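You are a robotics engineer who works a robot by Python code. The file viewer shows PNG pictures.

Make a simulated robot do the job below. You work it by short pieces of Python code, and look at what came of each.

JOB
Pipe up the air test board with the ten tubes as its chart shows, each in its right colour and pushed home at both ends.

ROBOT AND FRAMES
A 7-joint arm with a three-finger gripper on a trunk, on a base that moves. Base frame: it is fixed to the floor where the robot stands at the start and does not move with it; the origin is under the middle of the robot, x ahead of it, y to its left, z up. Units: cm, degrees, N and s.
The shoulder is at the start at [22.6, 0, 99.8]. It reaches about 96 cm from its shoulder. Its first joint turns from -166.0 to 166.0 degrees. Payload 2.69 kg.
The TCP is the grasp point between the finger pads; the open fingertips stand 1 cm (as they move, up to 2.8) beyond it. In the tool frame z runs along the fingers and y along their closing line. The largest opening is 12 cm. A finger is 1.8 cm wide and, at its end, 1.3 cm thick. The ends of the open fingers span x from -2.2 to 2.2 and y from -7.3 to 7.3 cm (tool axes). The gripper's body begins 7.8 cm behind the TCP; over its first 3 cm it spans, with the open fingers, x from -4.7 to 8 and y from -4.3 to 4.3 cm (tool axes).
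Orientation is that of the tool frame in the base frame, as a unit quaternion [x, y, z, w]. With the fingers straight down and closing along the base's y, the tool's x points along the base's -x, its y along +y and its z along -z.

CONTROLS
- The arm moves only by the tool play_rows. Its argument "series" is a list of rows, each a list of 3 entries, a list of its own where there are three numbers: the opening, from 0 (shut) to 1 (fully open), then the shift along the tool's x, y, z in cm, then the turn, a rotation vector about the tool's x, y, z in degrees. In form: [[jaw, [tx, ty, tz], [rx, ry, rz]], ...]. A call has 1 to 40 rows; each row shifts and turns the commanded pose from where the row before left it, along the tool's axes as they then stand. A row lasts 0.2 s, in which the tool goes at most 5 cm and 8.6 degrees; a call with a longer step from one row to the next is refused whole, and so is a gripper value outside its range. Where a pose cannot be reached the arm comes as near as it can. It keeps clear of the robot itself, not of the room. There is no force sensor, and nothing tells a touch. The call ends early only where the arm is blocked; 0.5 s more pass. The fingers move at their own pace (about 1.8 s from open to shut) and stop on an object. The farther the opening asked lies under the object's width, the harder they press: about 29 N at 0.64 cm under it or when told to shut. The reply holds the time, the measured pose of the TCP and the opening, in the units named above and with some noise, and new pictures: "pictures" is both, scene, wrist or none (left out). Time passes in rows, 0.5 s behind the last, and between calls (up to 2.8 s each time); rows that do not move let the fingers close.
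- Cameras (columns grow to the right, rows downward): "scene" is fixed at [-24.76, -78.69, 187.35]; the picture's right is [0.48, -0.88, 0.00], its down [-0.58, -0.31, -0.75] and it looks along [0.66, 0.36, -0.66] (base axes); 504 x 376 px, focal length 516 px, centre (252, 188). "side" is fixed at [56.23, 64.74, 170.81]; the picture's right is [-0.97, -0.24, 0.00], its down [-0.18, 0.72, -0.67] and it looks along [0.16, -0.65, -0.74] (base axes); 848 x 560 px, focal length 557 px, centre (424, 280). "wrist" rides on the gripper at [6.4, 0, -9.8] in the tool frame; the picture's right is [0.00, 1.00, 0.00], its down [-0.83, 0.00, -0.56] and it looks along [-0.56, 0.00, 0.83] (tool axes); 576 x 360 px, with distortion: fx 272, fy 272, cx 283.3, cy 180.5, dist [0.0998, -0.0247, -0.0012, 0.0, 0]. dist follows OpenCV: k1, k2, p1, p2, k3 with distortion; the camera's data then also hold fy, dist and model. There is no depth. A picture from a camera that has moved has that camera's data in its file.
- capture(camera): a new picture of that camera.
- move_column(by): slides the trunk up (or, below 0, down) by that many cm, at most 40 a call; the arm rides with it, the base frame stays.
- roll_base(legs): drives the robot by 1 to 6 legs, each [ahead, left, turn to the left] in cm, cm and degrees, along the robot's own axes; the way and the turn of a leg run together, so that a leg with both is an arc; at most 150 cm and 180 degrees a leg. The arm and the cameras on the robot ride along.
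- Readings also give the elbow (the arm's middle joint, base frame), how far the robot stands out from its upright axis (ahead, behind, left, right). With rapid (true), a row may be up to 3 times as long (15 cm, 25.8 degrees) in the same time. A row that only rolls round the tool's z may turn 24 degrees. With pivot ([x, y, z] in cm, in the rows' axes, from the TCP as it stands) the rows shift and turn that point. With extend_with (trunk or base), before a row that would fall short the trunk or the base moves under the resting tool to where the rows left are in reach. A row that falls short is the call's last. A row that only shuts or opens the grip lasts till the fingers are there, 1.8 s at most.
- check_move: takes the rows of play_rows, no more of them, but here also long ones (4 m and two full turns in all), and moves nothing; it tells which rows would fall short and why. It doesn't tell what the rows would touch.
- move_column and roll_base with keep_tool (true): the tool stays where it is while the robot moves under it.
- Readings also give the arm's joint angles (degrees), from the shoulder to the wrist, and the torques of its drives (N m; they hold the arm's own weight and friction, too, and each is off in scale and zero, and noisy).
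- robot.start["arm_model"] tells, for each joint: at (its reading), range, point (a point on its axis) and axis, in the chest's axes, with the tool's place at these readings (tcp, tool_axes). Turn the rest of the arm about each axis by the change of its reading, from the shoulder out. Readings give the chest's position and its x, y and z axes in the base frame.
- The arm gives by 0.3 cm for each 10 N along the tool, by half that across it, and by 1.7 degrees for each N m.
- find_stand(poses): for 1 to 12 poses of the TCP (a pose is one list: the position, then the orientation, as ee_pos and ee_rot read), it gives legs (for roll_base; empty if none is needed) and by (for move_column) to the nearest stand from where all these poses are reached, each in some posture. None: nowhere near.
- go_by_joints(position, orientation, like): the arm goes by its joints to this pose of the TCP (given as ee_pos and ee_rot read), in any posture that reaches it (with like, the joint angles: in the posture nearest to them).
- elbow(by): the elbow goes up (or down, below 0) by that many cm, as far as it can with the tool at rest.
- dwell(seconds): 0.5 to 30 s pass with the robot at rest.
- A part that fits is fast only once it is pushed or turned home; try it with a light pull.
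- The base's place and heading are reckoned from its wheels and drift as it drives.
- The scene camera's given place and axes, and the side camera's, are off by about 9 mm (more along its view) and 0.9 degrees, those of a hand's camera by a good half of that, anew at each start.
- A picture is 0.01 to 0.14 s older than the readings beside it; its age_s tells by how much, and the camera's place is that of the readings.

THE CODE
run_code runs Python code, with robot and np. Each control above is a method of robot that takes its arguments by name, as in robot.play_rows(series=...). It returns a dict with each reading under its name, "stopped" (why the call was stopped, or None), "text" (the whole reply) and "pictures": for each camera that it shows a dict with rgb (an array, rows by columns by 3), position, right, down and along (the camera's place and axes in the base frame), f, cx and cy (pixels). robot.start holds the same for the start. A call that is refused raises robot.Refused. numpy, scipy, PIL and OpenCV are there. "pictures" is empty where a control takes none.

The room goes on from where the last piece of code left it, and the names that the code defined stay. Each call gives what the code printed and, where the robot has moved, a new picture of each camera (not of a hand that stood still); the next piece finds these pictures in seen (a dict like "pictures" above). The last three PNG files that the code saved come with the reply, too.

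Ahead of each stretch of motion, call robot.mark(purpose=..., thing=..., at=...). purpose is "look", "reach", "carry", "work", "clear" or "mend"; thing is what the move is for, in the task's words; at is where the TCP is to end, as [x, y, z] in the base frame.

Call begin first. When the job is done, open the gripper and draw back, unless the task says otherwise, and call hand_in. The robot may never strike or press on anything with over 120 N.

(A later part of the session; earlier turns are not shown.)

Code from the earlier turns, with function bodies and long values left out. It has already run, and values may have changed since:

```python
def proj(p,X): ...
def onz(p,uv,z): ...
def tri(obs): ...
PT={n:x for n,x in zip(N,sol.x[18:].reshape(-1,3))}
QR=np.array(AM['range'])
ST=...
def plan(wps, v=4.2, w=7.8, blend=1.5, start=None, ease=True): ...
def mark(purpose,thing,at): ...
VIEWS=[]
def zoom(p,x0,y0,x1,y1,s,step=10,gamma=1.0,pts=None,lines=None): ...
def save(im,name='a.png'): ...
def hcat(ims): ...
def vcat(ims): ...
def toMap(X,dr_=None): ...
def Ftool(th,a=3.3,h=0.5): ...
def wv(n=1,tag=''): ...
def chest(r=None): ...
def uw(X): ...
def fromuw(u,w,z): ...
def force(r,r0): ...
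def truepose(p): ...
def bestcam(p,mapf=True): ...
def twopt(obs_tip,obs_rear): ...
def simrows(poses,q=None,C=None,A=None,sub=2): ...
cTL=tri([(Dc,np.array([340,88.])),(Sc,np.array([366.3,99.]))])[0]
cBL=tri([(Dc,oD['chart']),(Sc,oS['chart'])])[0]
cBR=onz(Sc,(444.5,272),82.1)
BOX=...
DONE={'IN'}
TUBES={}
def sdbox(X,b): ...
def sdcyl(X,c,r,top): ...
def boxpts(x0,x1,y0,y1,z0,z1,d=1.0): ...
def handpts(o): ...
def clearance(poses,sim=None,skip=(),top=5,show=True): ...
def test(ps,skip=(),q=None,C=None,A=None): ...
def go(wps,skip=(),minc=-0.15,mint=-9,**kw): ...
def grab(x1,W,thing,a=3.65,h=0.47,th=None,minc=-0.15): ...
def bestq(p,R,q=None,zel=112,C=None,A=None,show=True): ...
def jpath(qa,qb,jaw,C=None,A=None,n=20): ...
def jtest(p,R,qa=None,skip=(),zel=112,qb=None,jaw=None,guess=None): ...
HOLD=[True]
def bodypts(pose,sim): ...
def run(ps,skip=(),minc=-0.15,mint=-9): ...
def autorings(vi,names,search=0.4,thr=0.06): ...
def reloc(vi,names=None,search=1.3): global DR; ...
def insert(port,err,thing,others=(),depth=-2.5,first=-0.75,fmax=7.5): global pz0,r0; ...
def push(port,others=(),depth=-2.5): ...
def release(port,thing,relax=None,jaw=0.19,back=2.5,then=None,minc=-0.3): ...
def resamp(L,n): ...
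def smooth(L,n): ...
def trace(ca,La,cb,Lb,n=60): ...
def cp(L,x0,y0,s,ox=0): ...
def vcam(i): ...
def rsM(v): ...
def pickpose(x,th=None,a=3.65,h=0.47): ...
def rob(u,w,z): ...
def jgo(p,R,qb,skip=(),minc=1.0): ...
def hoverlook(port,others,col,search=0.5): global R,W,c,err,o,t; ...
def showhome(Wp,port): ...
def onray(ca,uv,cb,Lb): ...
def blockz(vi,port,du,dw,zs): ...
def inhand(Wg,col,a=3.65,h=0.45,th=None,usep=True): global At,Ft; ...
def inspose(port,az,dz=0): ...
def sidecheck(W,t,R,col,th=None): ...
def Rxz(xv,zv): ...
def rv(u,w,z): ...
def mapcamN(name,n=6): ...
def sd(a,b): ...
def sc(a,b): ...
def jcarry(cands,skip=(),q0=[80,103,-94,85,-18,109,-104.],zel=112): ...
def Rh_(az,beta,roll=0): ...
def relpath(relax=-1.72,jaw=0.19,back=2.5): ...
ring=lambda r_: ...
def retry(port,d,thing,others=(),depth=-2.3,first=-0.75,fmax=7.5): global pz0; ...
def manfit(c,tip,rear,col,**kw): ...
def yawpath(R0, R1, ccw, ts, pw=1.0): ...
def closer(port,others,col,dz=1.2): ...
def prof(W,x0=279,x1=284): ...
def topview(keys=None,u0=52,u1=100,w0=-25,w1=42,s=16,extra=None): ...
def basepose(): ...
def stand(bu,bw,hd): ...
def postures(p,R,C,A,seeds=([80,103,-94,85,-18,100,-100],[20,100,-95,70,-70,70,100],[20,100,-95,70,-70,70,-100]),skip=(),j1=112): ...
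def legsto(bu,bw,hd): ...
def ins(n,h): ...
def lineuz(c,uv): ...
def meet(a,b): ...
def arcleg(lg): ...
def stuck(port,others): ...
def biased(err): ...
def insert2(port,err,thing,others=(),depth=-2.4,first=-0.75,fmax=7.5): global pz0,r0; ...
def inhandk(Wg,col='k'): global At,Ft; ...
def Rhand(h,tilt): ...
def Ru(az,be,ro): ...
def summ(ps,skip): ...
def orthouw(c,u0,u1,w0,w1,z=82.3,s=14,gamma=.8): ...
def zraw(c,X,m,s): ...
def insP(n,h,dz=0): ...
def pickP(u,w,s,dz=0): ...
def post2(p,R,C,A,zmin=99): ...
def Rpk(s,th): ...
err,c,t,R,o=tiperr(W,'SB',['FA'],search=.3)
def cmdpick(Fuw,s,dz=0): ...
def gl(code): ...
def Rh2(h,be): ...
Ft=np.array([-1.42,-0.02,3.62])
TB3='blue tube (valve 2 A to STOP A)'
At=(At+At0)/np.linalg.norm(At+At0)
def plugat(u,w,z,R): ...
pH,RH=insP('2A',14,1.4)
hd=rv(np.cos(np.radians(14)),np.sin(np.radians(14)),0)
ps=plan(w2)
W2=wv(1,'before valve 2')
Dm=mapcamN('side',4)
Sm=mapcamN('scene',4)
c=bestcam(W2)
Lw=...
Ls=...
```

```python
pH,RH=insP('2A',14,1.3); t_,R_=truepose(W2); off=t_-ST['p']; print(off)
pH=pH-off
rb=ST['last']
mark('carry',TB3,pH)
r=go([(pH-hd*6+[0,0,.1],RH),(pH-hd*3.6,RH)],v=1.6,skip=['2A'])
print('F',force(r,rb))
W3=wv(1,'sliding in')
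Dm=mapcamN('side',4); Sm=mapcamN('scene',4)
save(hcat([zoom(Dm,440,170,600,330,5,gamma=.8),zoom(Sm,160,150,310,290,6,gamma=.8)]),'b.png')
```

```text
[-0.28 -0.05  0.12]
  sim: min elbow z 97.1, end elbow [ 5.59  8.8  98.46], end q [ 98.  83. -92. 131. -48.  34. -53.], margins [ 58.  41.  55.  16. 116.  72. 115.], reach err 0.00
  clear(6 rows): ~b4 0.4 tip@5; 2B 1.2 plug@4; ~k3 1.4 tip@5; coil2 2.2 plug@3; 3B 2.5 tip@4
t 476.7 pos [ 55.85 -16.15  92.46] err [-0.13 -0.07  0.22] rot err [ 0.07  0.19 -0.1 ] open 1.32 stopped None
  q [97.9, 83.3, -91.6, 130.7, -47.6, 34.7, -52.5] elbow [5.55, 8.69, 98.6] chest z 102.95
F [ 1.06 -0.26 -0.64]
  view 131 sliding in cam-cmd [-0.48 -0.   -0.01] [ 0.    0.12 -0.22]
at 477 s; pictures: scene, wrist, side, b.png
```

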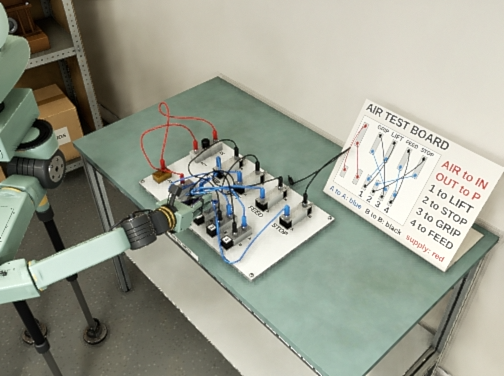

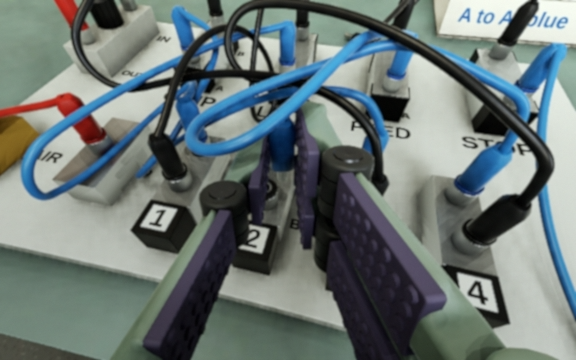

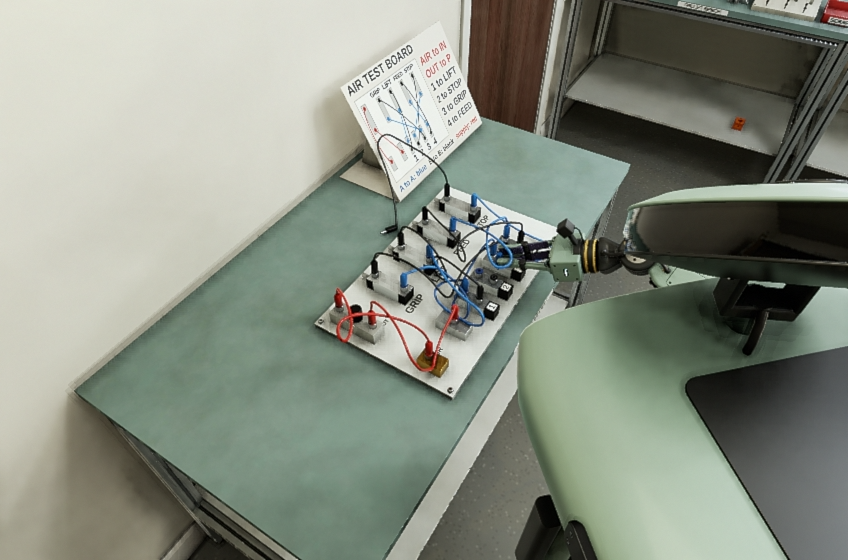

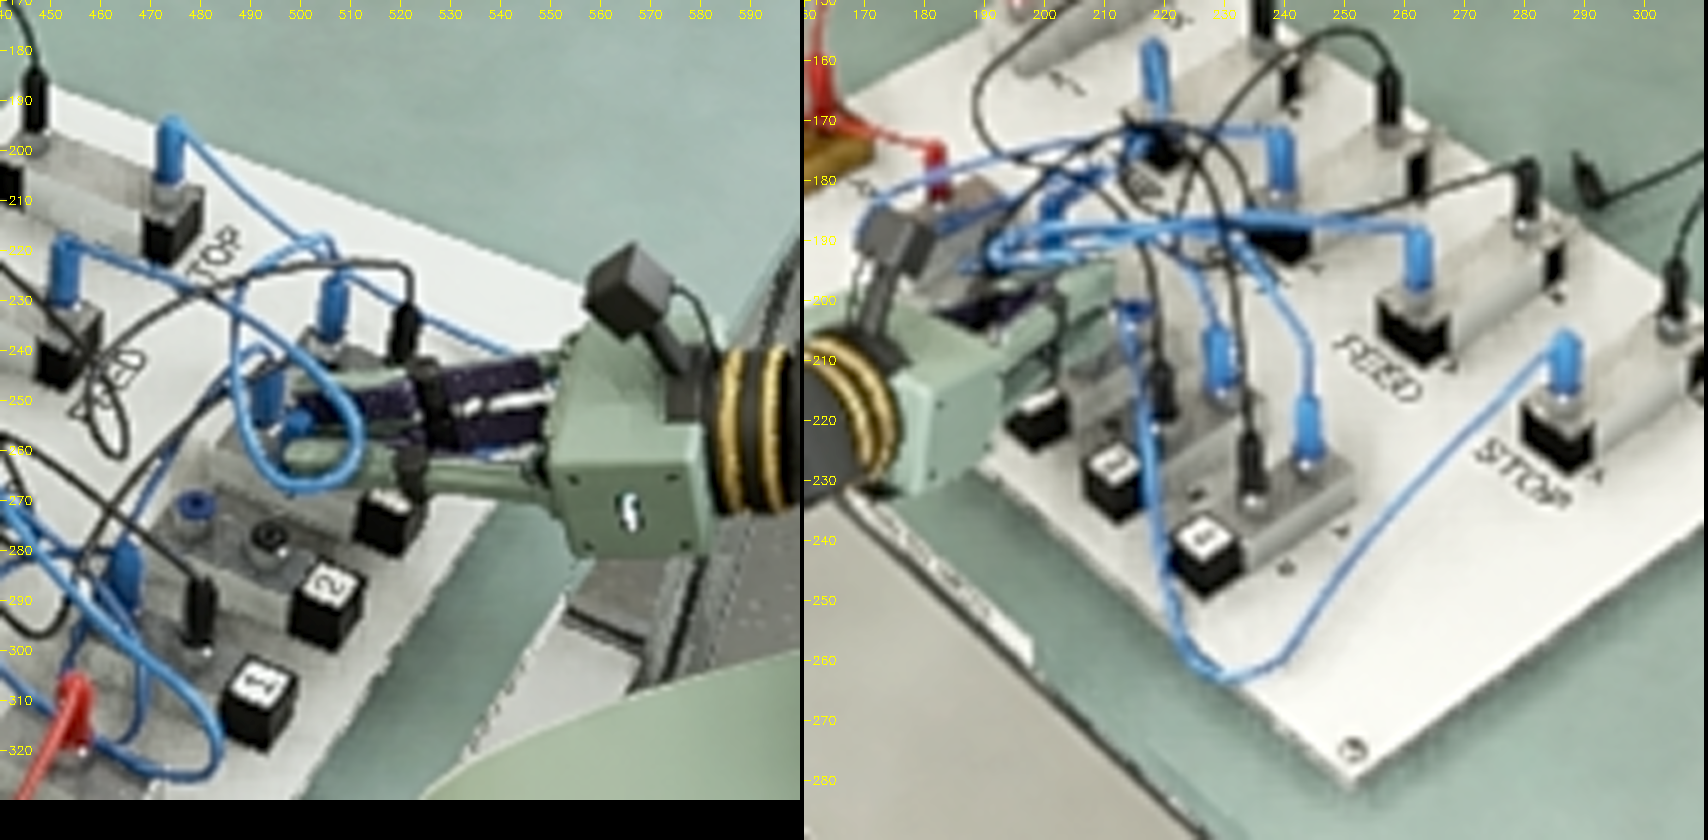

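```python
r=go([(pH,RH)],v=1.4,skip=['2A'])
print('F',force(r,rb))
hoverlook('2A',['2B'],'b')
Dm=mapcamN('side',4); Sm=mapcamN('scene',4)
save(hcat([zoom(Dm,440,170,600,330,5,gamma=.8),zoom(Sm,160,150,310,290,6,gamma=.8)]),'b.png')
```

```text
sim: min elbow z 98.6, end elbow [ 6.98  5.41 99.99], end q [ 92.  86. -93. 131. -50.  28. -49.], margins [ 67.  38.  54.  16. 114.  81. 120.], reach err 0.00
  clear(5 rows): ~b4 -0.5 link@4; ~k3 0.1 tip@4; ~b2 0.4 plug@4; 2B 1.2 plug@0; 3B 2.0 knuckle@4
t 478.0 pos [ 59.39 -16.47  92.52] err [-0.17 -0.    0.28] rot err [-0.05  0.2  -0.32] open 1.32 stopped None
  q [92.0, 86.1, -92.7, 130.6, -49.9, 28.5, -48.4] elbow [6.95, 5.39, 100.51] chest z 102.95
F [ 2.98 -1.59 -1.5 ]
  view 132 over 2A cam-cmd [-0.35  0.05  0.13] [ 0.07  0.3  -0.25]
  ring 2A [278.11 192.31] 0.082  ring 2B [262.97 241.06] 0.02
  pnp [ 0.02 -0.35  0.02 -0.02 -0.01  0.02] 0.14 tip-port (u,w,z) [ 0.02 -0.28  1.32] axis [-0.01 -0.   -1.  ]
at 478 s; pictures: scene, wrist, side, a.png, b.png
```

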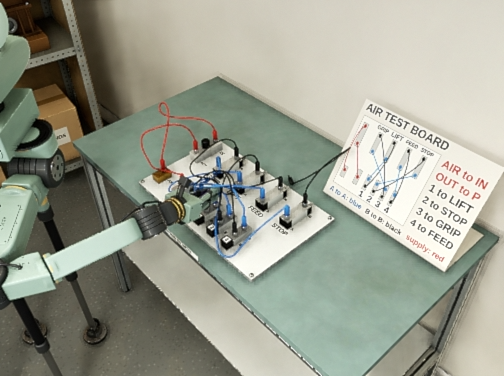

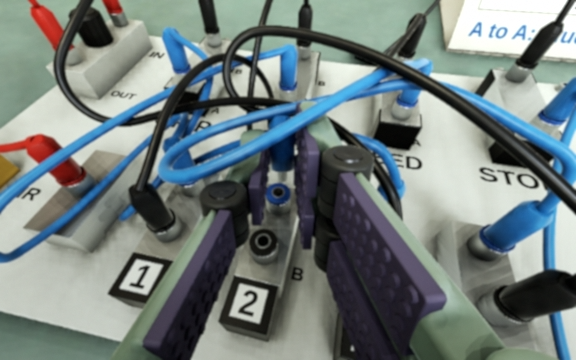

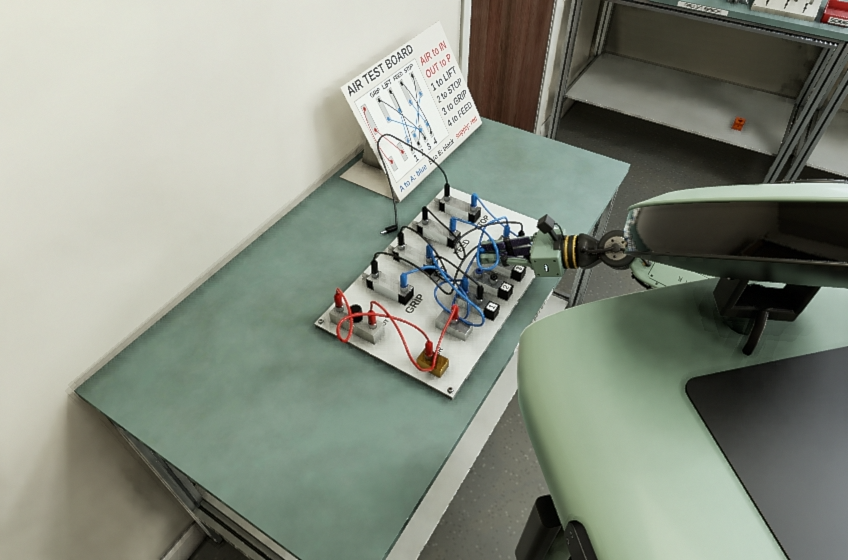

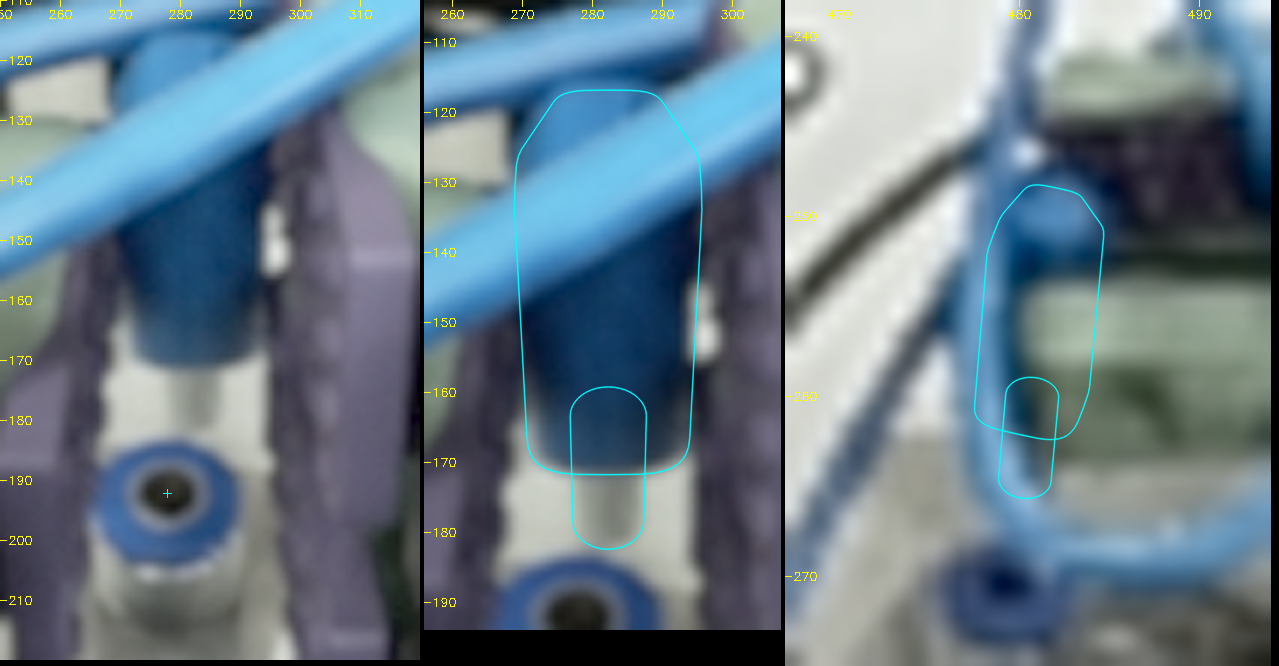

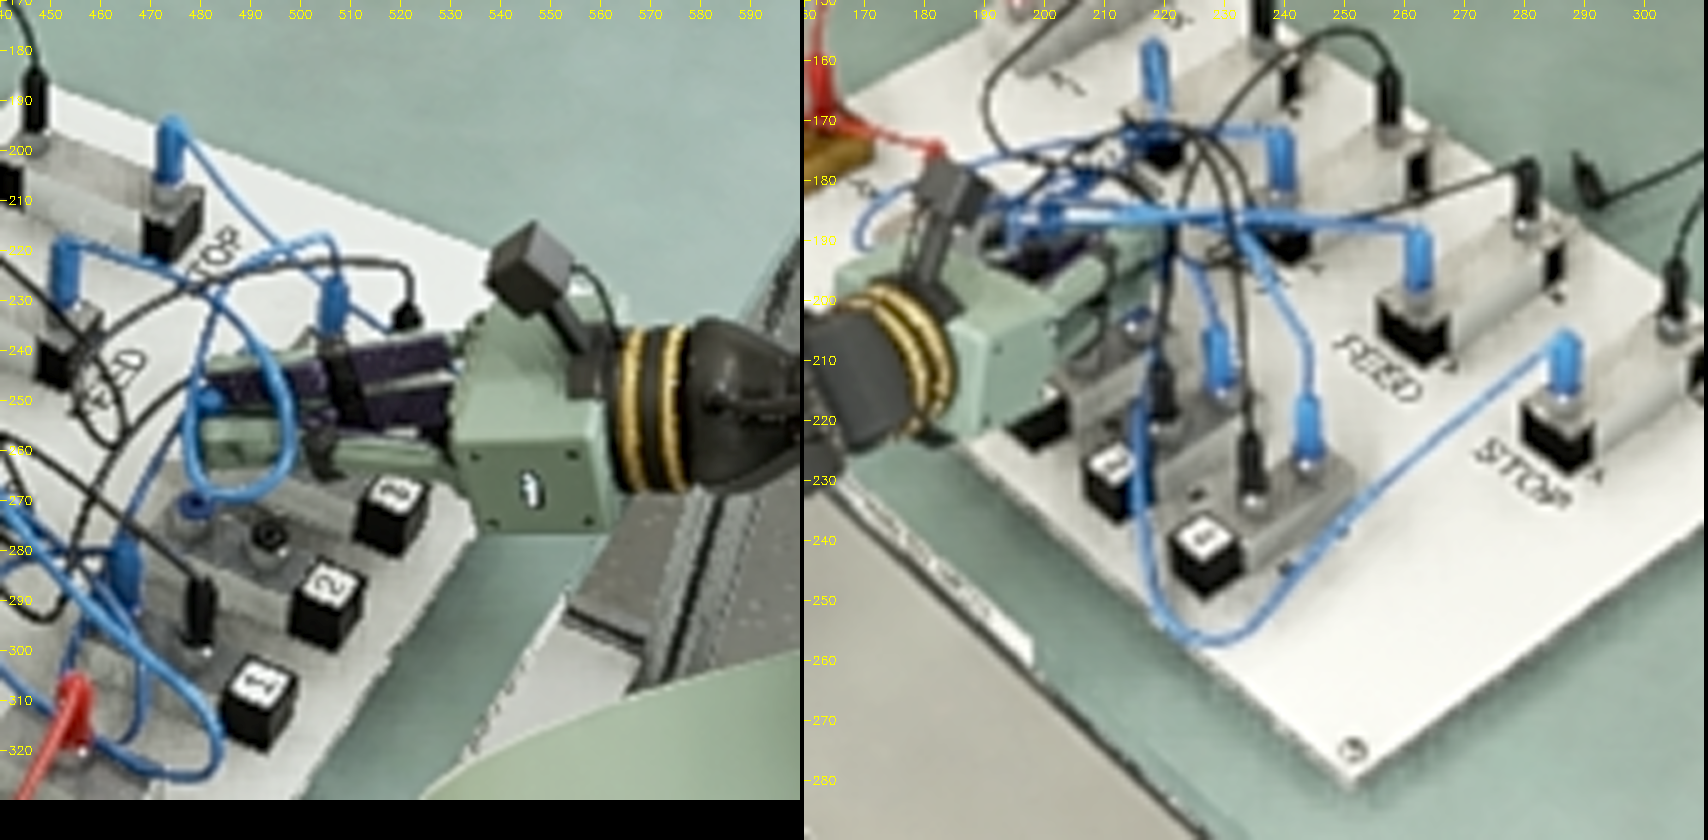

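```python
Wp=insert('2A',biased(err),TB3,depth=-2.6); showhome(Wp,'2A')
```

```text
entered: F [ 0.62  1.16 -4.3 ] err [-0.1  -0.03  0.4 ] open 1.32
  pushed: F [ -1.25   1.69 -22.3 ] err [-0.08 -0.01  1.19] open 1.32
  view 133 home 2A cam-cmd [-0.45 -0.15  1.08] [-0.57 -1.22 -0.53]
at 481 s; pictures: scene, wrist, side, a.png
```

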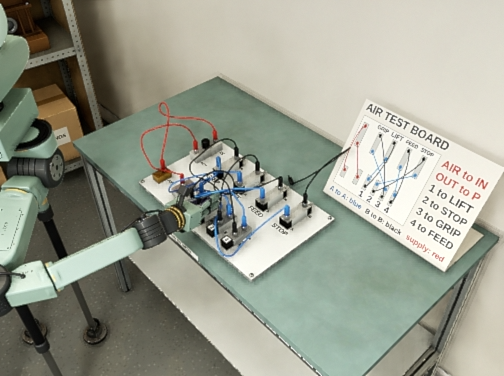

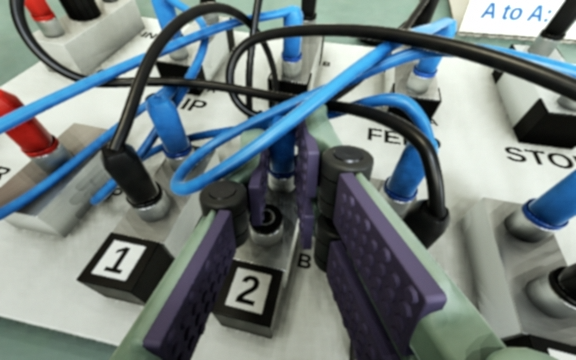

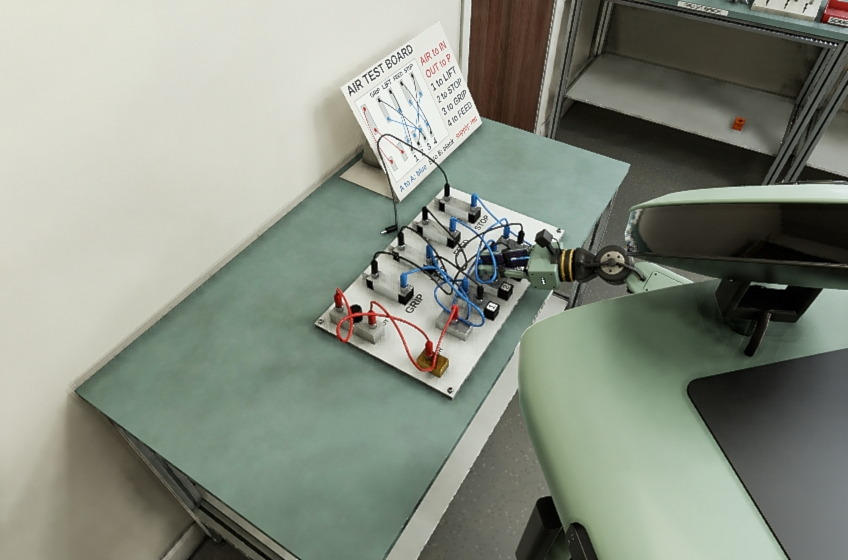

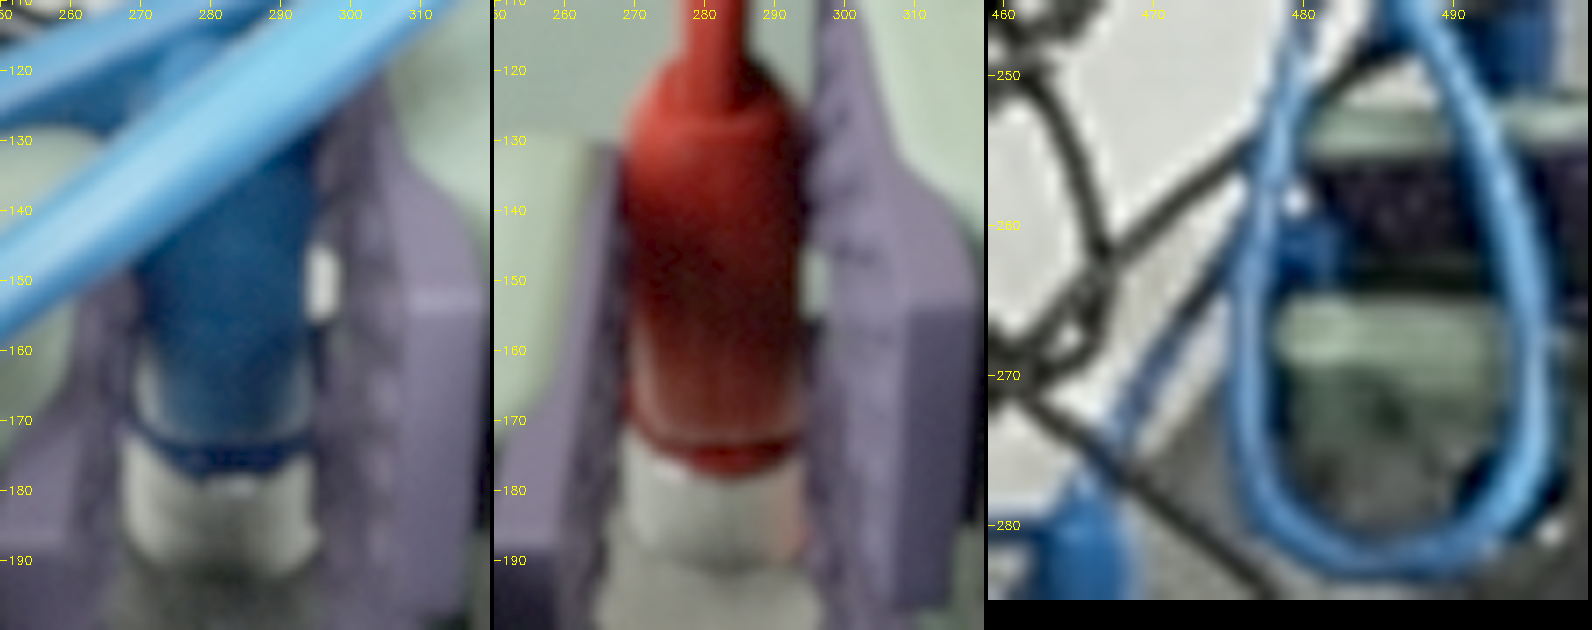

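```python
Dm=mapcamN('side',8); Sm=mapcamN('scene',8)
save(hcat([zoom(Dm,360,120,460,260,7,gamma=.8),zoom(Sm,260,135,370,225,9,gamma=.8)]),'a.png')
save(hcat([zoom(Dm,372,212,404,244,22,gamma=.8,step=5),zoom(Sm,278,165,310,197,22,gamma=.8,step=5)]),'b.png')
print(uw(cBL),uw(cBR),uw(cTL))
```

```text
[95.28 -8.63 82.55] [ 95.04 -50.92  82.1 ] [110.37  -8.86 108.55]
at 481 s; pictures: a.png, b.png
```

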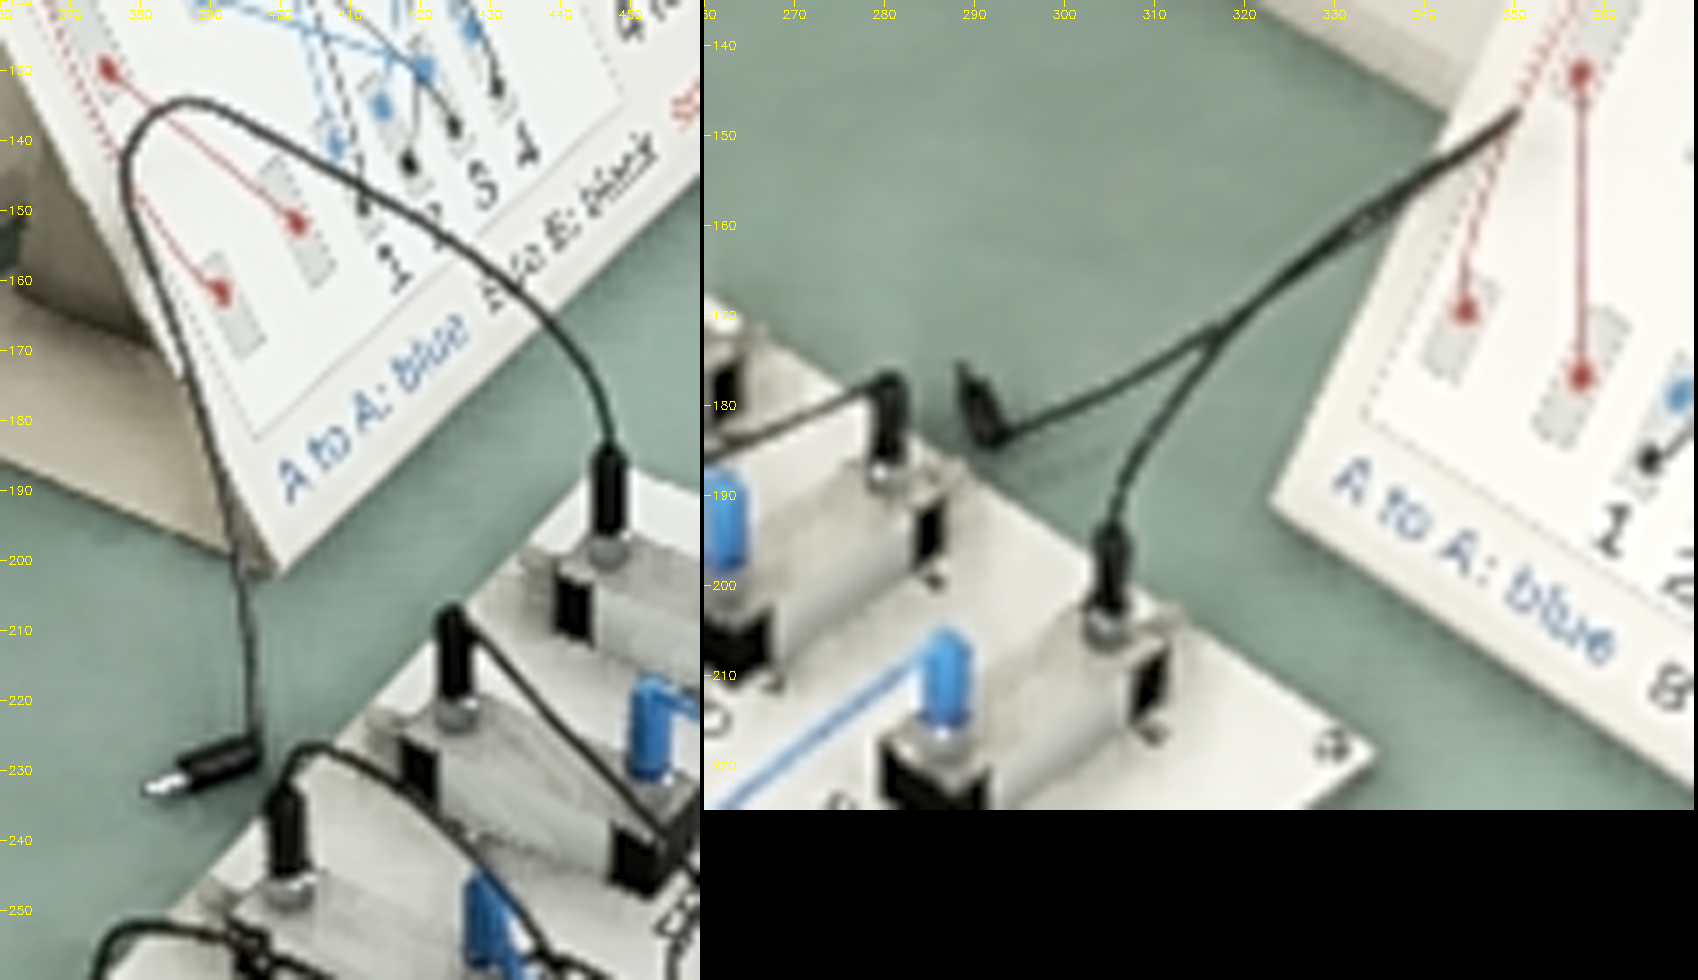

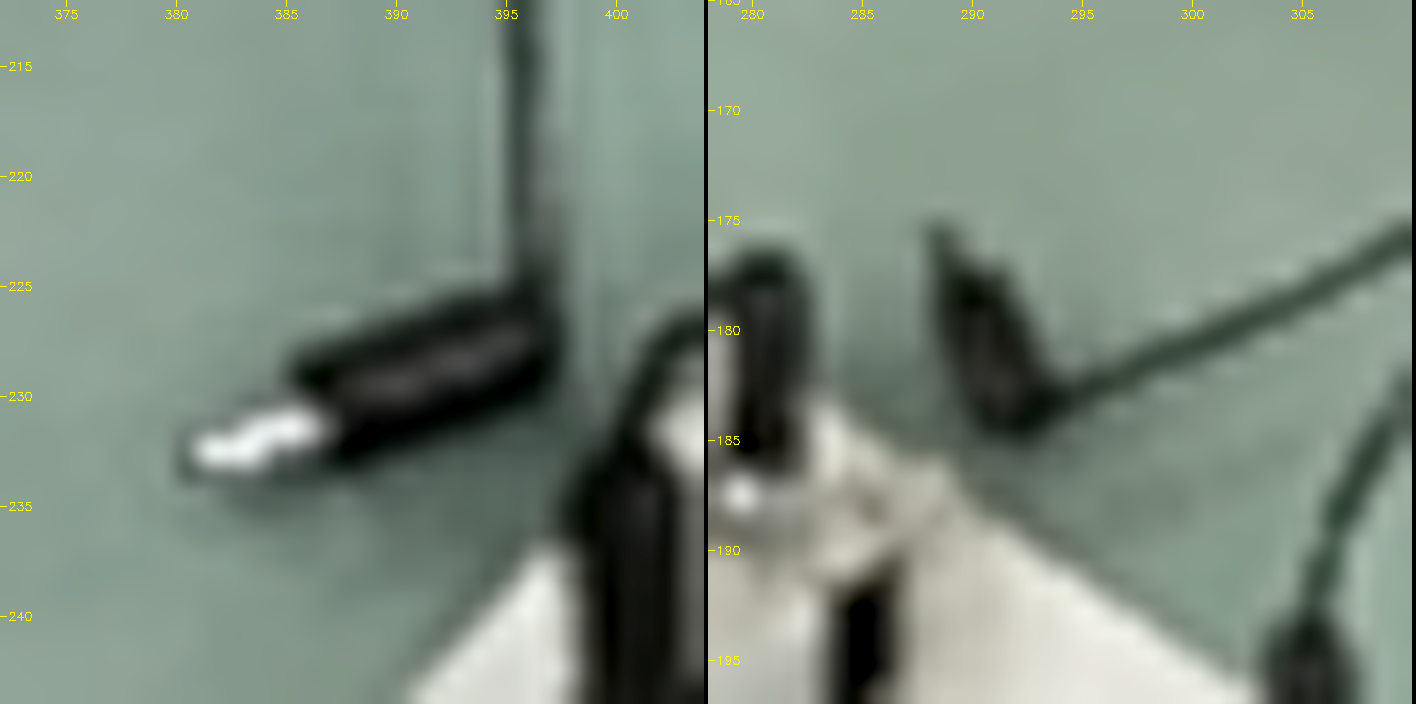

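```python
xk=manfit(Dm,(380.3,232.8),(397,227),'k',shift=2)
xk2=manfit(Sm,(288.2,175.3),(292.5,184.5),'k',shift=2)
for a_,b_ in [((380.3,232.8),(288.2,175.3)),((396.5,227),(292.5,184.2))]: 
    t_=tri([(Dm,np.array(a_)),(Sm,np.array(b_))]); print(uw(t_[0]),t_[1])
Xk=trace(Dm,[(396,226),(395.5,212),(393,195),(389,180),(384,166),(379,152),(378,144),(381,137),(387,134),(396,138),(412,147),(428,157),(440,168),(446,178),(447,184)],Sm,[(293,184),(300,181),(308,177),(317,172),(327,164),(337,157),(346,151),(350,148),(347,150),(340,156),(330,162),(320,170),(312,178),(307,186),(305.5,193)])
TUBES['k2']=Xk
hold=HOLD[0]; HOLD[0]=False
for th in (20,14,10):
  for ds in (0,10,20):
    x=xk.copy(); x[3]+=ds; p,R=pickpose(x,th); print(th,ds,end='')
    clearance([(p+[0,0,3],R,.22),(p,R,.22),(p,R,.11)],None,[],top=7)
for th in (20,14,10):
  for h in (5,15,25):
    At_=At.copy(); Ft_=Ft.copy(); At=np.array([-np.cos(np.radians(th)),0,np.sin(np.radians(th))]); Ft=Ftool(th,3.65,.45); print('2B',th,h,end=''); DONE.add('2A')
    clearance([(insP('2B',h,dz)[0],insP('2B',h,dz)[1],j) for dz,j in((1.5,0.11),(-1.45,.11),(-1.45,.19))],None,['2B'],top=7); At=At_; Ft=Ft_
HOLD[0]=hold; DONE.discard('2A')
```

```text
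fit [ 87.51 -27.44  82.55  42.28   0.     0.  ] [91.69  2.05 82.55] 0.28 len 4.33
  fit [ 87.44 -27.75  82.55  36.5    0.     0.  ] [91.72  1.74 82.55] 0.21 len 4.58
[92.57  3.61 82.72] [np.float64(0.17078486335602305), np.float64(0.1265996775042801)]
[90.59 -0.2  82.57] [np.float64(0.25639359317320665), np.float64(0.19614000123959519)]
len 42.7 mean gap 0.13 [[91.0, -1.0, 83.0], [93.0, -3.0, 85.0], [95.0, -5.0, 88.0], [97.0, -7.0, 90.0], [100.0, -9.0, 93.0], [102.0, -10.0, 95.0], [100.0, -12.0, 98.0], [97.0, -12.0, 97.0], [93.0, -12.0, 97.0], [89.0, -12.0, 96.0], [85.0, -12.0, 94.0], [84.0, -12.0, 91.0]]
20 0  clear(3 rows): board -0.4 tip@1; ~k2 -0.1 cam@1; table 0.1 tip@1; c3 0.9 knuckle@1; FB 1.1 link@1; SB 1.3 cam@2; ~k4 1.8 body@2
20 10  clear(3 rows): ~k2 -0.8 cam@0; board -0.3 tip@1; table 0.1 tip@1; c3 1.4 knuckle@1; FB 2.0 body@1; SB 2.1 cam@2; ~k4 3.0 body@2
20 20  clear(3 rows): ~k2 -1.4 cam@0; board -0.0 tip@1; table 0.1 tip@1; c3 2.0 knuckle@1; FB 3.0 body@1; SB 3.8 cam@2; ~k4 4.0 body@1
14 0  clear(3 rows): board -0.3 tip@1; ~k2 0.0 tip@2; table 0.1 tip@1; c3 1.1 knuckle@1; FB 1.6 body@2; ~k4 2.1 body@2; SB 2.8 cam@2
14 10  clear(3 rows): board -0.3 tip@1; table 0.1 tip@1; ~k2 0.3 tip@2; c3 1.6 knuckle@1; FB 2.0 body@1; ~k4 3.0 body@2; SB 3.3 cam@1
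14 20  clear(3 rows): ~k2 -0.1 cam@0; board -0.0 tip@1; table 0.1 tip@1; c3 2.1 knuckle@1; FB 2.9 body@1; ~k4 4.0 body@2; SB 4.7 cam@2
10 0  clear(3 rows): board -0.3 tip@1; ~k2 -0.0 tip@2; table 0.1 tip@1; c3 1.3 knuckle@1; FB 1.9 body@1; ~k4 2.5 body@1; SB 3.7 cam@1
10 10  clear(3 rows): board -0.2 tip@1; table 0.1 tip@1; ~k2 0.3 tip@2; c3 1.7 knuckle@1; FB 2.2 body@2; ~k4 3.0 body@1; SB 4.2 cam@1
10 20  clear(3 rows): board -0.0 tip@1; table 0.1 tip@1; ~k2 0.1 tip@2; c3 2.2 knuckle@1; FB 2.9 body@1; ~k4 4.0 body@2; c2 4.8 tip@1
2B 20 5  clear(3 rows): ~b4 -0.1 tip@0; coil2 0.7 tip@2; v2 1.2 tip@2; ~k3 2.1 tip@0; 2A 2.2 tip@1; coil3 2.4 tip@2; v3 2.5 tip@2
2B 20 15  clear(3 rows): ~b4 -0.1 tip@0; coil2 0.8 tip@2; v2 1.2 tip@2; ~k3 1.9 tip@0; coil3 2.0 knuckle@2; 2A 2.1 tip@1; v3 2.4 tip@2
2B 20 25  clear(3 rows): ~b4 0.2 tip@0; coil2 0.8 tip@1; v2 1.2 tip@2; ~k3 1.7 tip@0; coil3 1.8 knuckle@2; 2A 1.9 tip@1; 3B 2.1 knuckle@2
2B 14 5  clear(3 rows): ~b4 0.0 tip@0; coil2 0.6 tip@2; v2 1.0 tip@1; coil3 2.1 knuckle@2; ~k3 2.1 tip@0; 2A 2.2 tip@1; v3 2.5 knuckle@2
2B 14 15  clear(3 rows): ~b4 -0.1 tip@0; coil2 0.6 tip@1; v2 1.0 tip@1; coil3 1.5 knuckle@2; ~k3 1.9 tip@0; v3 2.1 knuckle@2; 2A 2.1 tip@1
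2B 14 25  clear(3 rows): ~b4 0.2 tip@0; coil2 0.7 tip@1; v2 1.0 tip@1; coil3 1.2 knuckle@2; ~k3 1.7 tip@0; v3 1.9 knuckle@2; 2A 1.9 tip@1
2B 10 5  clear(3 rows): ~b4 0.2 tip@0; coil2 0.6 tip@2; v2 1.0 tip@2; coil3 1.8 knuckle@2; ~k3 2.1 tip@0; v3 2.2 knuckle@2; 2A 2.2 tip@1
2B 10 15  clear(3 rows): ~b4 0.1 tip@0; coil2 0.6 tip@2; v2 1.0 tip@2; coil3 1.3 knuckle@2; v3 1.8 knuckle@2; ~k3 1.9 tip@0; 2A 2.1 tip@1
2B 10 25  clear(3 rows): ~b4 0.3 tip@0; coil2 0.6 tip@1; coil3 0.9 knuckle@2; v2 1.0 tip@2; v3 1.5 knuckle@2; ~k3 1.7 tip@0; 2A 1.9 tip@1
at 481 s; pictures: none, as the robot has not moved
```

```python
def box_lines(cam,b):
    u0,u1,w0,w1,z0,z1=b; P=lambda u,w,z: fromuw([u,w,z]) if True else None
    L=[]
    for z in (z0,z1): L.append((proj(cam,[P(u0,w0,z),P(u1,w0,z),P(u1,w1,z),P(u0,w1,z),P(u0,w0,z)]),(255,255,0)))
    return L
try:
    Ld=box_lines(Dm,BOX['c3'])+box_lines(Dm,(56,88.5,-19.5,33.6,83.1,83.1)); Ls_=box_lines(Sm,BOX['c3'])+box_lines(Sm,(56,88.5,-19.5,33.6,83.1,83.1))
except Exception as e: print(e); Ld=Ls_=[]
save(vcat([hcat([zoom(Dm,392,200,440,245,15,gamma=1.3,step=5,lines=Ld),zoom(Sm,268,168,316,213,15,gamma=1.3,step=5,lines=Ls_)]),hcat([zoom(Dm,392,200,440,245,15,gamma=1.3,step=5),zoom(Sm,268,168,316,213,15,gamma=1.3,step=5)])]),'a.png')
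print([(i,v['tag']) for i,v in enumerate(VIEWS) if i>95])
```

```text
fromuw() missing 2 required positional arguments: 'w' and 'z'
[(96, 'gripped k2 first'), (97, 'after roll'), (98, 'above SB'), (99, 'over SB'), (100, 'home SB'), (101, 'over b4 first'), (102, 'gripped b4 first'), (103, 'over 4A'), (104, 'over 4A'), (105, 'home 4A'), (106, 'over b4 second'), (107, 'astride b4 second'), (108, 'gripped b4 second'), (109, 'regripped b4 second'), (110, 'over FA'), (111, 'home FA'), (112, 'home FA again'), (113, 'over k4 first'), (114, 'gripped k4 first'), (115, 'over 4B'), (116, 'home 4B'), (117, 'over k4 second'), (118, 'gripped k4 second'), (119, 'regripped k4 second'), (120, 'over FB'), (121, 'home FB'), (122, 'home FB again'), (123, 'over b3 first'), (124, 'gripped b3 first'), (125, 'over SA'), (126, 'home SA'), (127, 'over b3 second'), (128, 'grip b3b'), (129, 'after roll to L'), (130, 'before valve 2'), (131, 'sliding in'), (132, 'over 2A'), (133, 'home 2A')]
at 481 s; pictures: a.png
```

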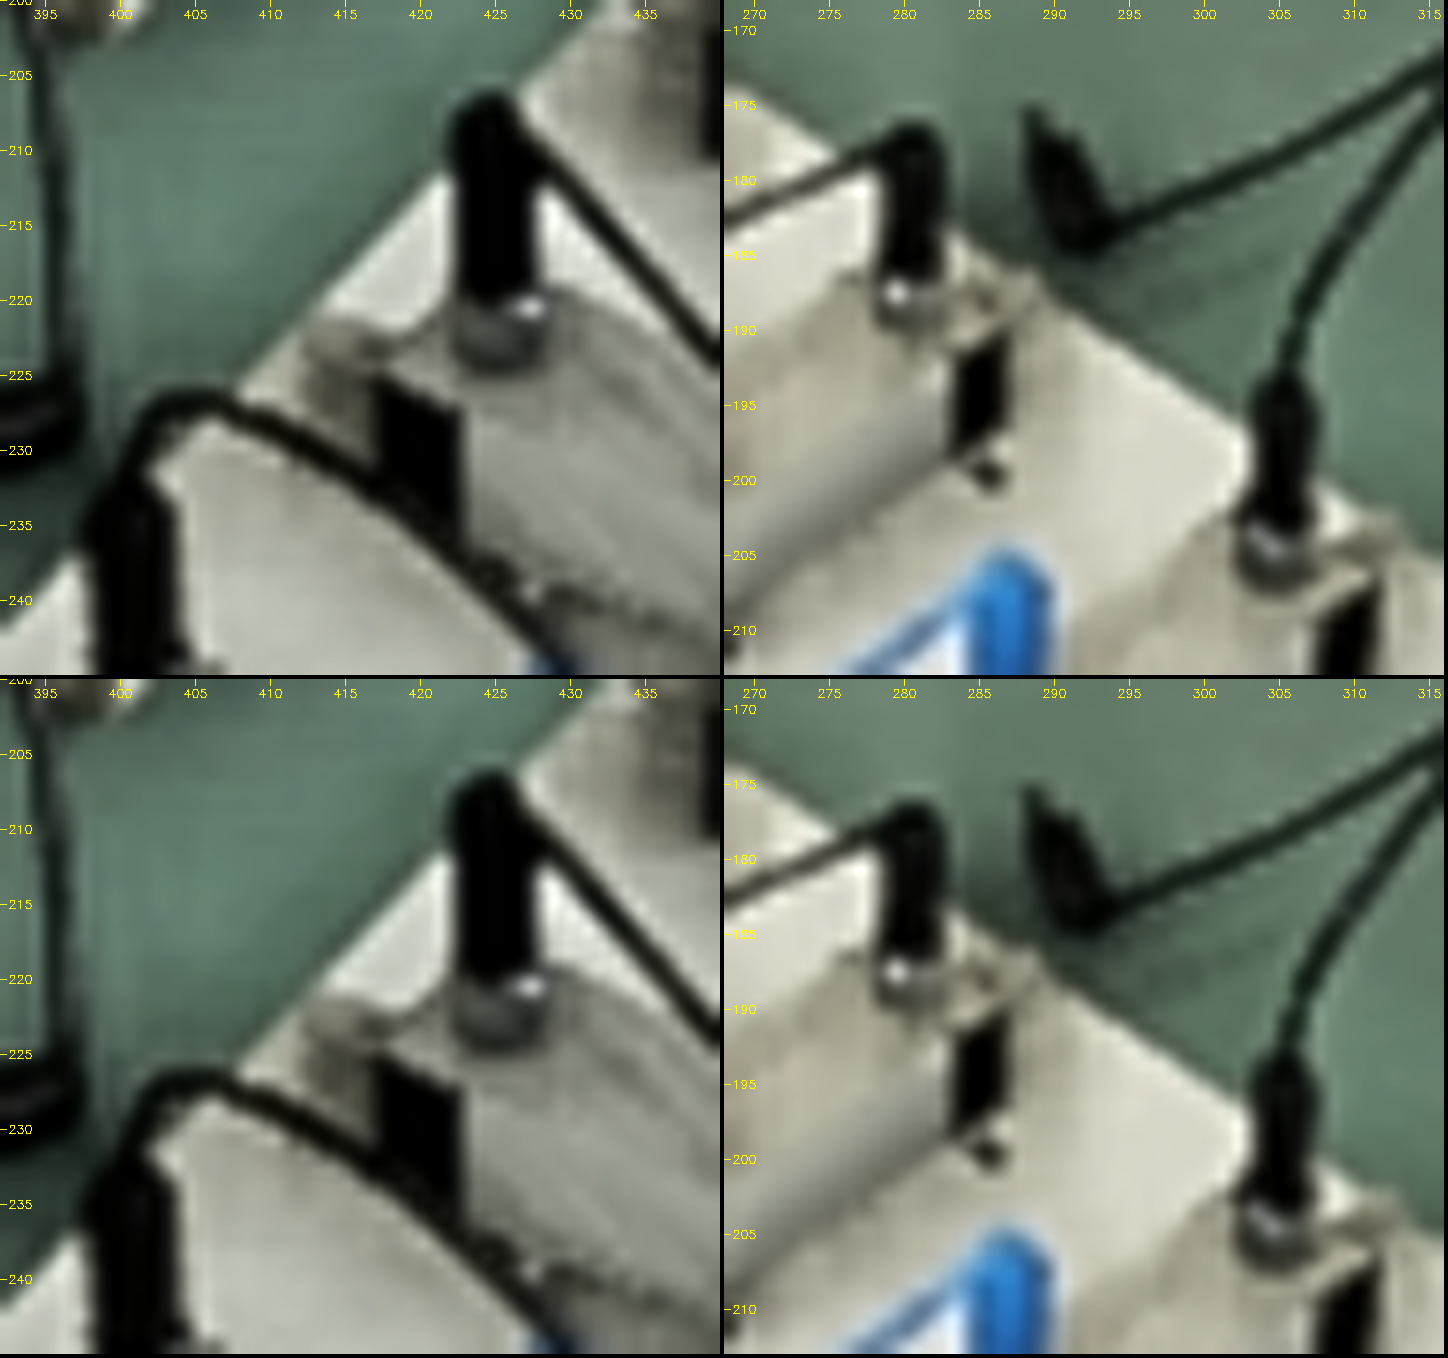

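```python
t_=tri([(Dm,np.array((413.,223))),(Sm,np.array((288.5,187.3)))]); print(uw(t_[0]),t_[1])
print([uw(onz(Dm,np.array(q,float),83.1)).round(2) for q in [(408,226),(422,211.3),(428,204.5),(396.5,237)]],[uw(onz(Sm,np.array(q,float),83.1)).round(2) for q in [(275.5,178),(290,189),(302.3,197.3)]])
print([uw(onz(Dm,np.array(q,float),84.5)).round(2) for q in [(413,223)]])
BOX['rod3']=(85,86.9,-2.7,-1.2,83.7,85.3)
HOLD[0]=False; DONE.add('2A')
pre,w0,bk=relpath(relax=-1.8)
RH=ST['R']; pr=pre[0][0]
xk=(xk+xk2)/2; x=xk.copy(); x[3]=66-18.69
pk_,Rk=pickpose(x); sdir=rv(np.cos(np.radians(66)),np.sin(np.radians(66)),0); rdir=rv(np.sin(np.radians(66)),-np.cos(np.radians(66)),0)
pkh=pk_+sdir*1.8+rdir*0.45+[0,0,3.2]
C,A=chest(); print(post2(pkh,Rk,C,A))
for ccw in (False,True):
    Rs=yawpath(RH,Rk,ccw,[0.25,0.5,0.75,1.0],pw=0.7)
    then=[(pr+bk*9+[0,0,2.2],RH),(pr+bk*11+[0,0,9],RH),(rob(60,4,108),Rs[0]),(rob(72,6,110),Rs[1]),(rob(84,7,106),Rs[2]),(pkh+sdir*2+[0,0,8],Rk),(pkh,Rk)]
    ps=pre+plan([w0]+then,start=pre[-1],v=3.6,blend=1.0); sim,a,b=test(ps,skip=['2A'])
    print([s[0].round(0).tolist() for s in sim[::5]])
HOLD[0]=True; DONE.discard('2A')
```

```text
[87.02 -1.83 84.36] [np.float64(0.6870609270960629), np.float64(0.5322666892218797)]
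[array([88.06, -1.39, 83.1 ]), array([88.08, -7.61, 83.1 ]), array([ 88.18, -10.55,  83.1 ]), array([88.25,  3.18, 83.1 ])] [array([88.46,  5.08, 83.1 ]), array([88.06, -1.64, 83.1 ]), array([88.07, -6.78, 83.1 ])]
[array([86.74, -1.59, 84.5 ])]
(np.float64(7.08241685679581), array([  0.33,  97.54, -97.24,  22.08, -60.4 ,  94.14,  91.44]), array([ 57.22,  11.49, 107.41]))
  sim: min elbow z 96.4, end elbow [ 56.49  -8.95 107.04], end q [  0.  96. -91.  22. -66.  95.  92.], margins [57.  0. 49.  0. 91.  7. 80.], reach err 0.65
  clear(31 rows): 2B 0.4 tip@0; v2 0.7 tip@0; ~k2 0.9 cam@30; ~b2 1.1 tip@0; ~k3 1.4 knuckle@1
[[92.0, 83.0, -98.0, 130.0, -53.0, 27.0, -51.0], [107.0, 81.0, -88.0, 130.0, -42.0, 45.0, -57.0], [105.0, 121.0, -70.0, 133.0, -40.0, 34.0, -16.0], [64.0, 124.0, -66.0, 111.0, -67.0, 79.0, 48.0], [25.0, 115.0, -78.0, 74.0, -72.0, 106.0, 77.0], [3.0, 106.0, -89.0, 33.0, -67.0, 103.0, 91.0], [0.0, 96.0, -91.0, 22.0, -66.0, 95.0, 92.0]]
  sim: min elbow z 67.2, end elbow [69.75  7.9  91.17], end q [ 136.  -66. -147.   67.  164.  115. -172.], margins [28.  0.  0.  0.  0.  0.  0.], reach err 93.91
  clear(43 rows): board -6.6 elbow@32; table -5.5 elbow@32; AIR -4.7 elbow@42; ~r1 -4.6 elbow@42; Pblk -4.3 forearm@32
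[[92.0, 83.0, -98.0, 130.0, -53.0, 27.0, -51.0], [107.0, 81.0, -88.0, 130.0, -42.0, 45.0, -57.0], [87.0, 94.0, -73.0, 113.0, -34.0, 71.0, -63.0], [61.0, 108.0, -72.0, 89.0, -35.0, 101.0, -76.0], [39.0, 114.0, -77.0, 73.0, -46.0, 114.0, -106.0], [24.0, 119.0, -85.0, 65.0, -57.0, 113.0, -143.0], [10.0, 91.0, -44.0, 64.0, -109.0, 115.0, -172.0], [-24.0, 55.0, -21.0, 93.0, 164.0, 115.0, -172.0], [134.0, -66.0, -147.0, 71.0, 164.0, 115.0, -172.0]]
at 481 s; pictures: none, as the robot has not moved
```

```python
BOX['rod3']=(85,87.1,-2.7,-1.1,83.7,85.3); BOX['board']=(56,88.2,-19.5,33.6,82,83.1)
print(basepose(),QR.tolist())
pk2=pk_+rdir*2
for st in [(15,49,-46),(16,48,-46),(17,47,-46),(15,47,-46),(16,46,-45),(14,47,-42),(16,49,-42)]:
    C,A=stand(*st); s=''
    for nm,(p,R) in [('2B h15',insP('2B',15,0)),('2B h20',insP('2B',20,0)),('2B h25',insP('2B',25,0)),('2B h32',insP('2B',32,0)),('pre25',(insP('2B',25,2)[0]+rv(-7,-3,0),insP('2B',25,0)[1])),('pickhov',(pkh+[0,0,5],Rk)),('pick',(pk2,Rk))]:
        m,q,e=post2(p,R,C,A); s+=' | %s %d z%d J4 %d'%(nm,m,e[2],q[3])
    print(st,s)
```

```text
(np.float64(14.023381465872435), np.float64(51.06571201458803), np.float64(-45.826186412918815)) [[-164.0, 164.0], [-66.0, 124.0], [-147.0, 147.0], [2.0, 147.0], [-164.0, 164.0], [-115.0, 115.0], [-172.0, 172.0]]
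(15, 49, -46)  | 2B h15 12 z85 J4 134 | 2B h20 16 z83 J4 130 | 2B h25 19 z81 J4 127 | 2B h32 25 z80 J4 121 | pre25 20 z81 J4 123 | pickhov 19 z112 J4 34 | pick 12 z108 J4 27
(16, 48, -46)  | 2B h15 10 z85 J4 136 | 2B h20 13 z82 J4 133 | 2B h25 17 z81 J4 129 | 2B h32 23 z80 J4 123 | pre25 17 z80 J4 125 | pickhov 23 z111 J4 43 | pick 23 z109 J4 38
(17, 47, -46)  | 2B h15 7 z118 J4 139 | 2B h20 11 z82 J4 135 | 2B h25 15 z81 J4 131 | 2B h32 21 z80 J4 125 | pre25 15 z80 J4 127 | pickhov 24 z111 J4 50 | pick 29 z106 J4 46
(15, 47, -46)  | 2B h15 8 z86 J4 138 | 2B h20 12 z83 J4 134 | 2B h25 16 z82 J4 130 | 2B h32 21 z80 J4 125 | pre25 17 z81 J4 127 | pickhov 23 z111 J4 42 | pick 22 z110 J4 37
(16, 46, -45)  | 2B h15 6 z120 J4 140 | 2B h20 10 z83 J4 136 | 2B h25 14 z81 J4 132 | 2B h32 20 z80 J4 126 | pre25 13 z80 J4 128 | pickhov 23 z110 J4 49 | pick 29 z106 J4 45
(14, 47, -42)  | 2B h15 10 z85 J4 136 | 2B h20 14 z83 J4 132 | 2B h25 18 z81 J4 128 | 2B h32 23 z80 J4 123 | pre25 14 z81 J4 124 | pickhov 23 z111 J4 38 | pick 17 z106 J4 32
(16, 49, -42)  | 2B h15 13 z110 J4 133 | 2B h20 17 z112 J4 129 | 2B h25 20 z113 J4 125 | 2B h32 25 z80 J4 120 | pre25 15 z80 J4 121 | pickhov 22 z111 J4 42 | pick 21 z106 J4 36
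at 481 s; pictures: none, as the robot has not moved
```

```python
R1=yawpath(RH,Rk,False,[0.1],pw=1.0)[0]
then=[(pr+bk*9.5+[0,0,2.4],RH),(pr+bk*11.5+[0,0,8],RH),(pr+bk*9+[0,0,17],R1)]
r=release('2A',TB3,relax=-1.78,then=then)
Dm=mapcamN('side',6); Sm=mapcamN('scene',6)
save(hcat([zoom(Dm,440,180,570,320,7,gamma=.8),zoom(Sm,160,150,300,280,7,gamma=.8)]),'b.png')
W4=wv(1,'after 2A')
```

```text
relax to -1.78
  sim: min elbow z 96.5, end elbow [  4.77  15.95 113.52], end q [109. 105. -70. 134. -37.  37. -33.], margins [ 55.  19.  49.  13. 111.  68. 114.], reach err 0.00
  clear(11 rows): 2B 0.4 tip@0; v2 0.7 tip@0; ~b2 1.1 tip@0; ~k3 1.4 knuckle@1; coil2 1.5 tip@0
t 483.5 pos [ 50.81 -15.26 106.43] err [ 0.04 -0.01  0.31] rot err [ 0.13  0.38 -0.02] open 2.3 stopped None
  q [109.1, 105.9, -68.8, 133.0, -35.9, 37.2, -32.5] elbow [4.83, 15.51, 113.87] chest z 102.68
  view 134 after 2A cam-cmd [-0.22 -0.18  0.26] [-0.01  0.32 -0.09]
at 483 s; pictures: scene, wrist, side, b.png
```

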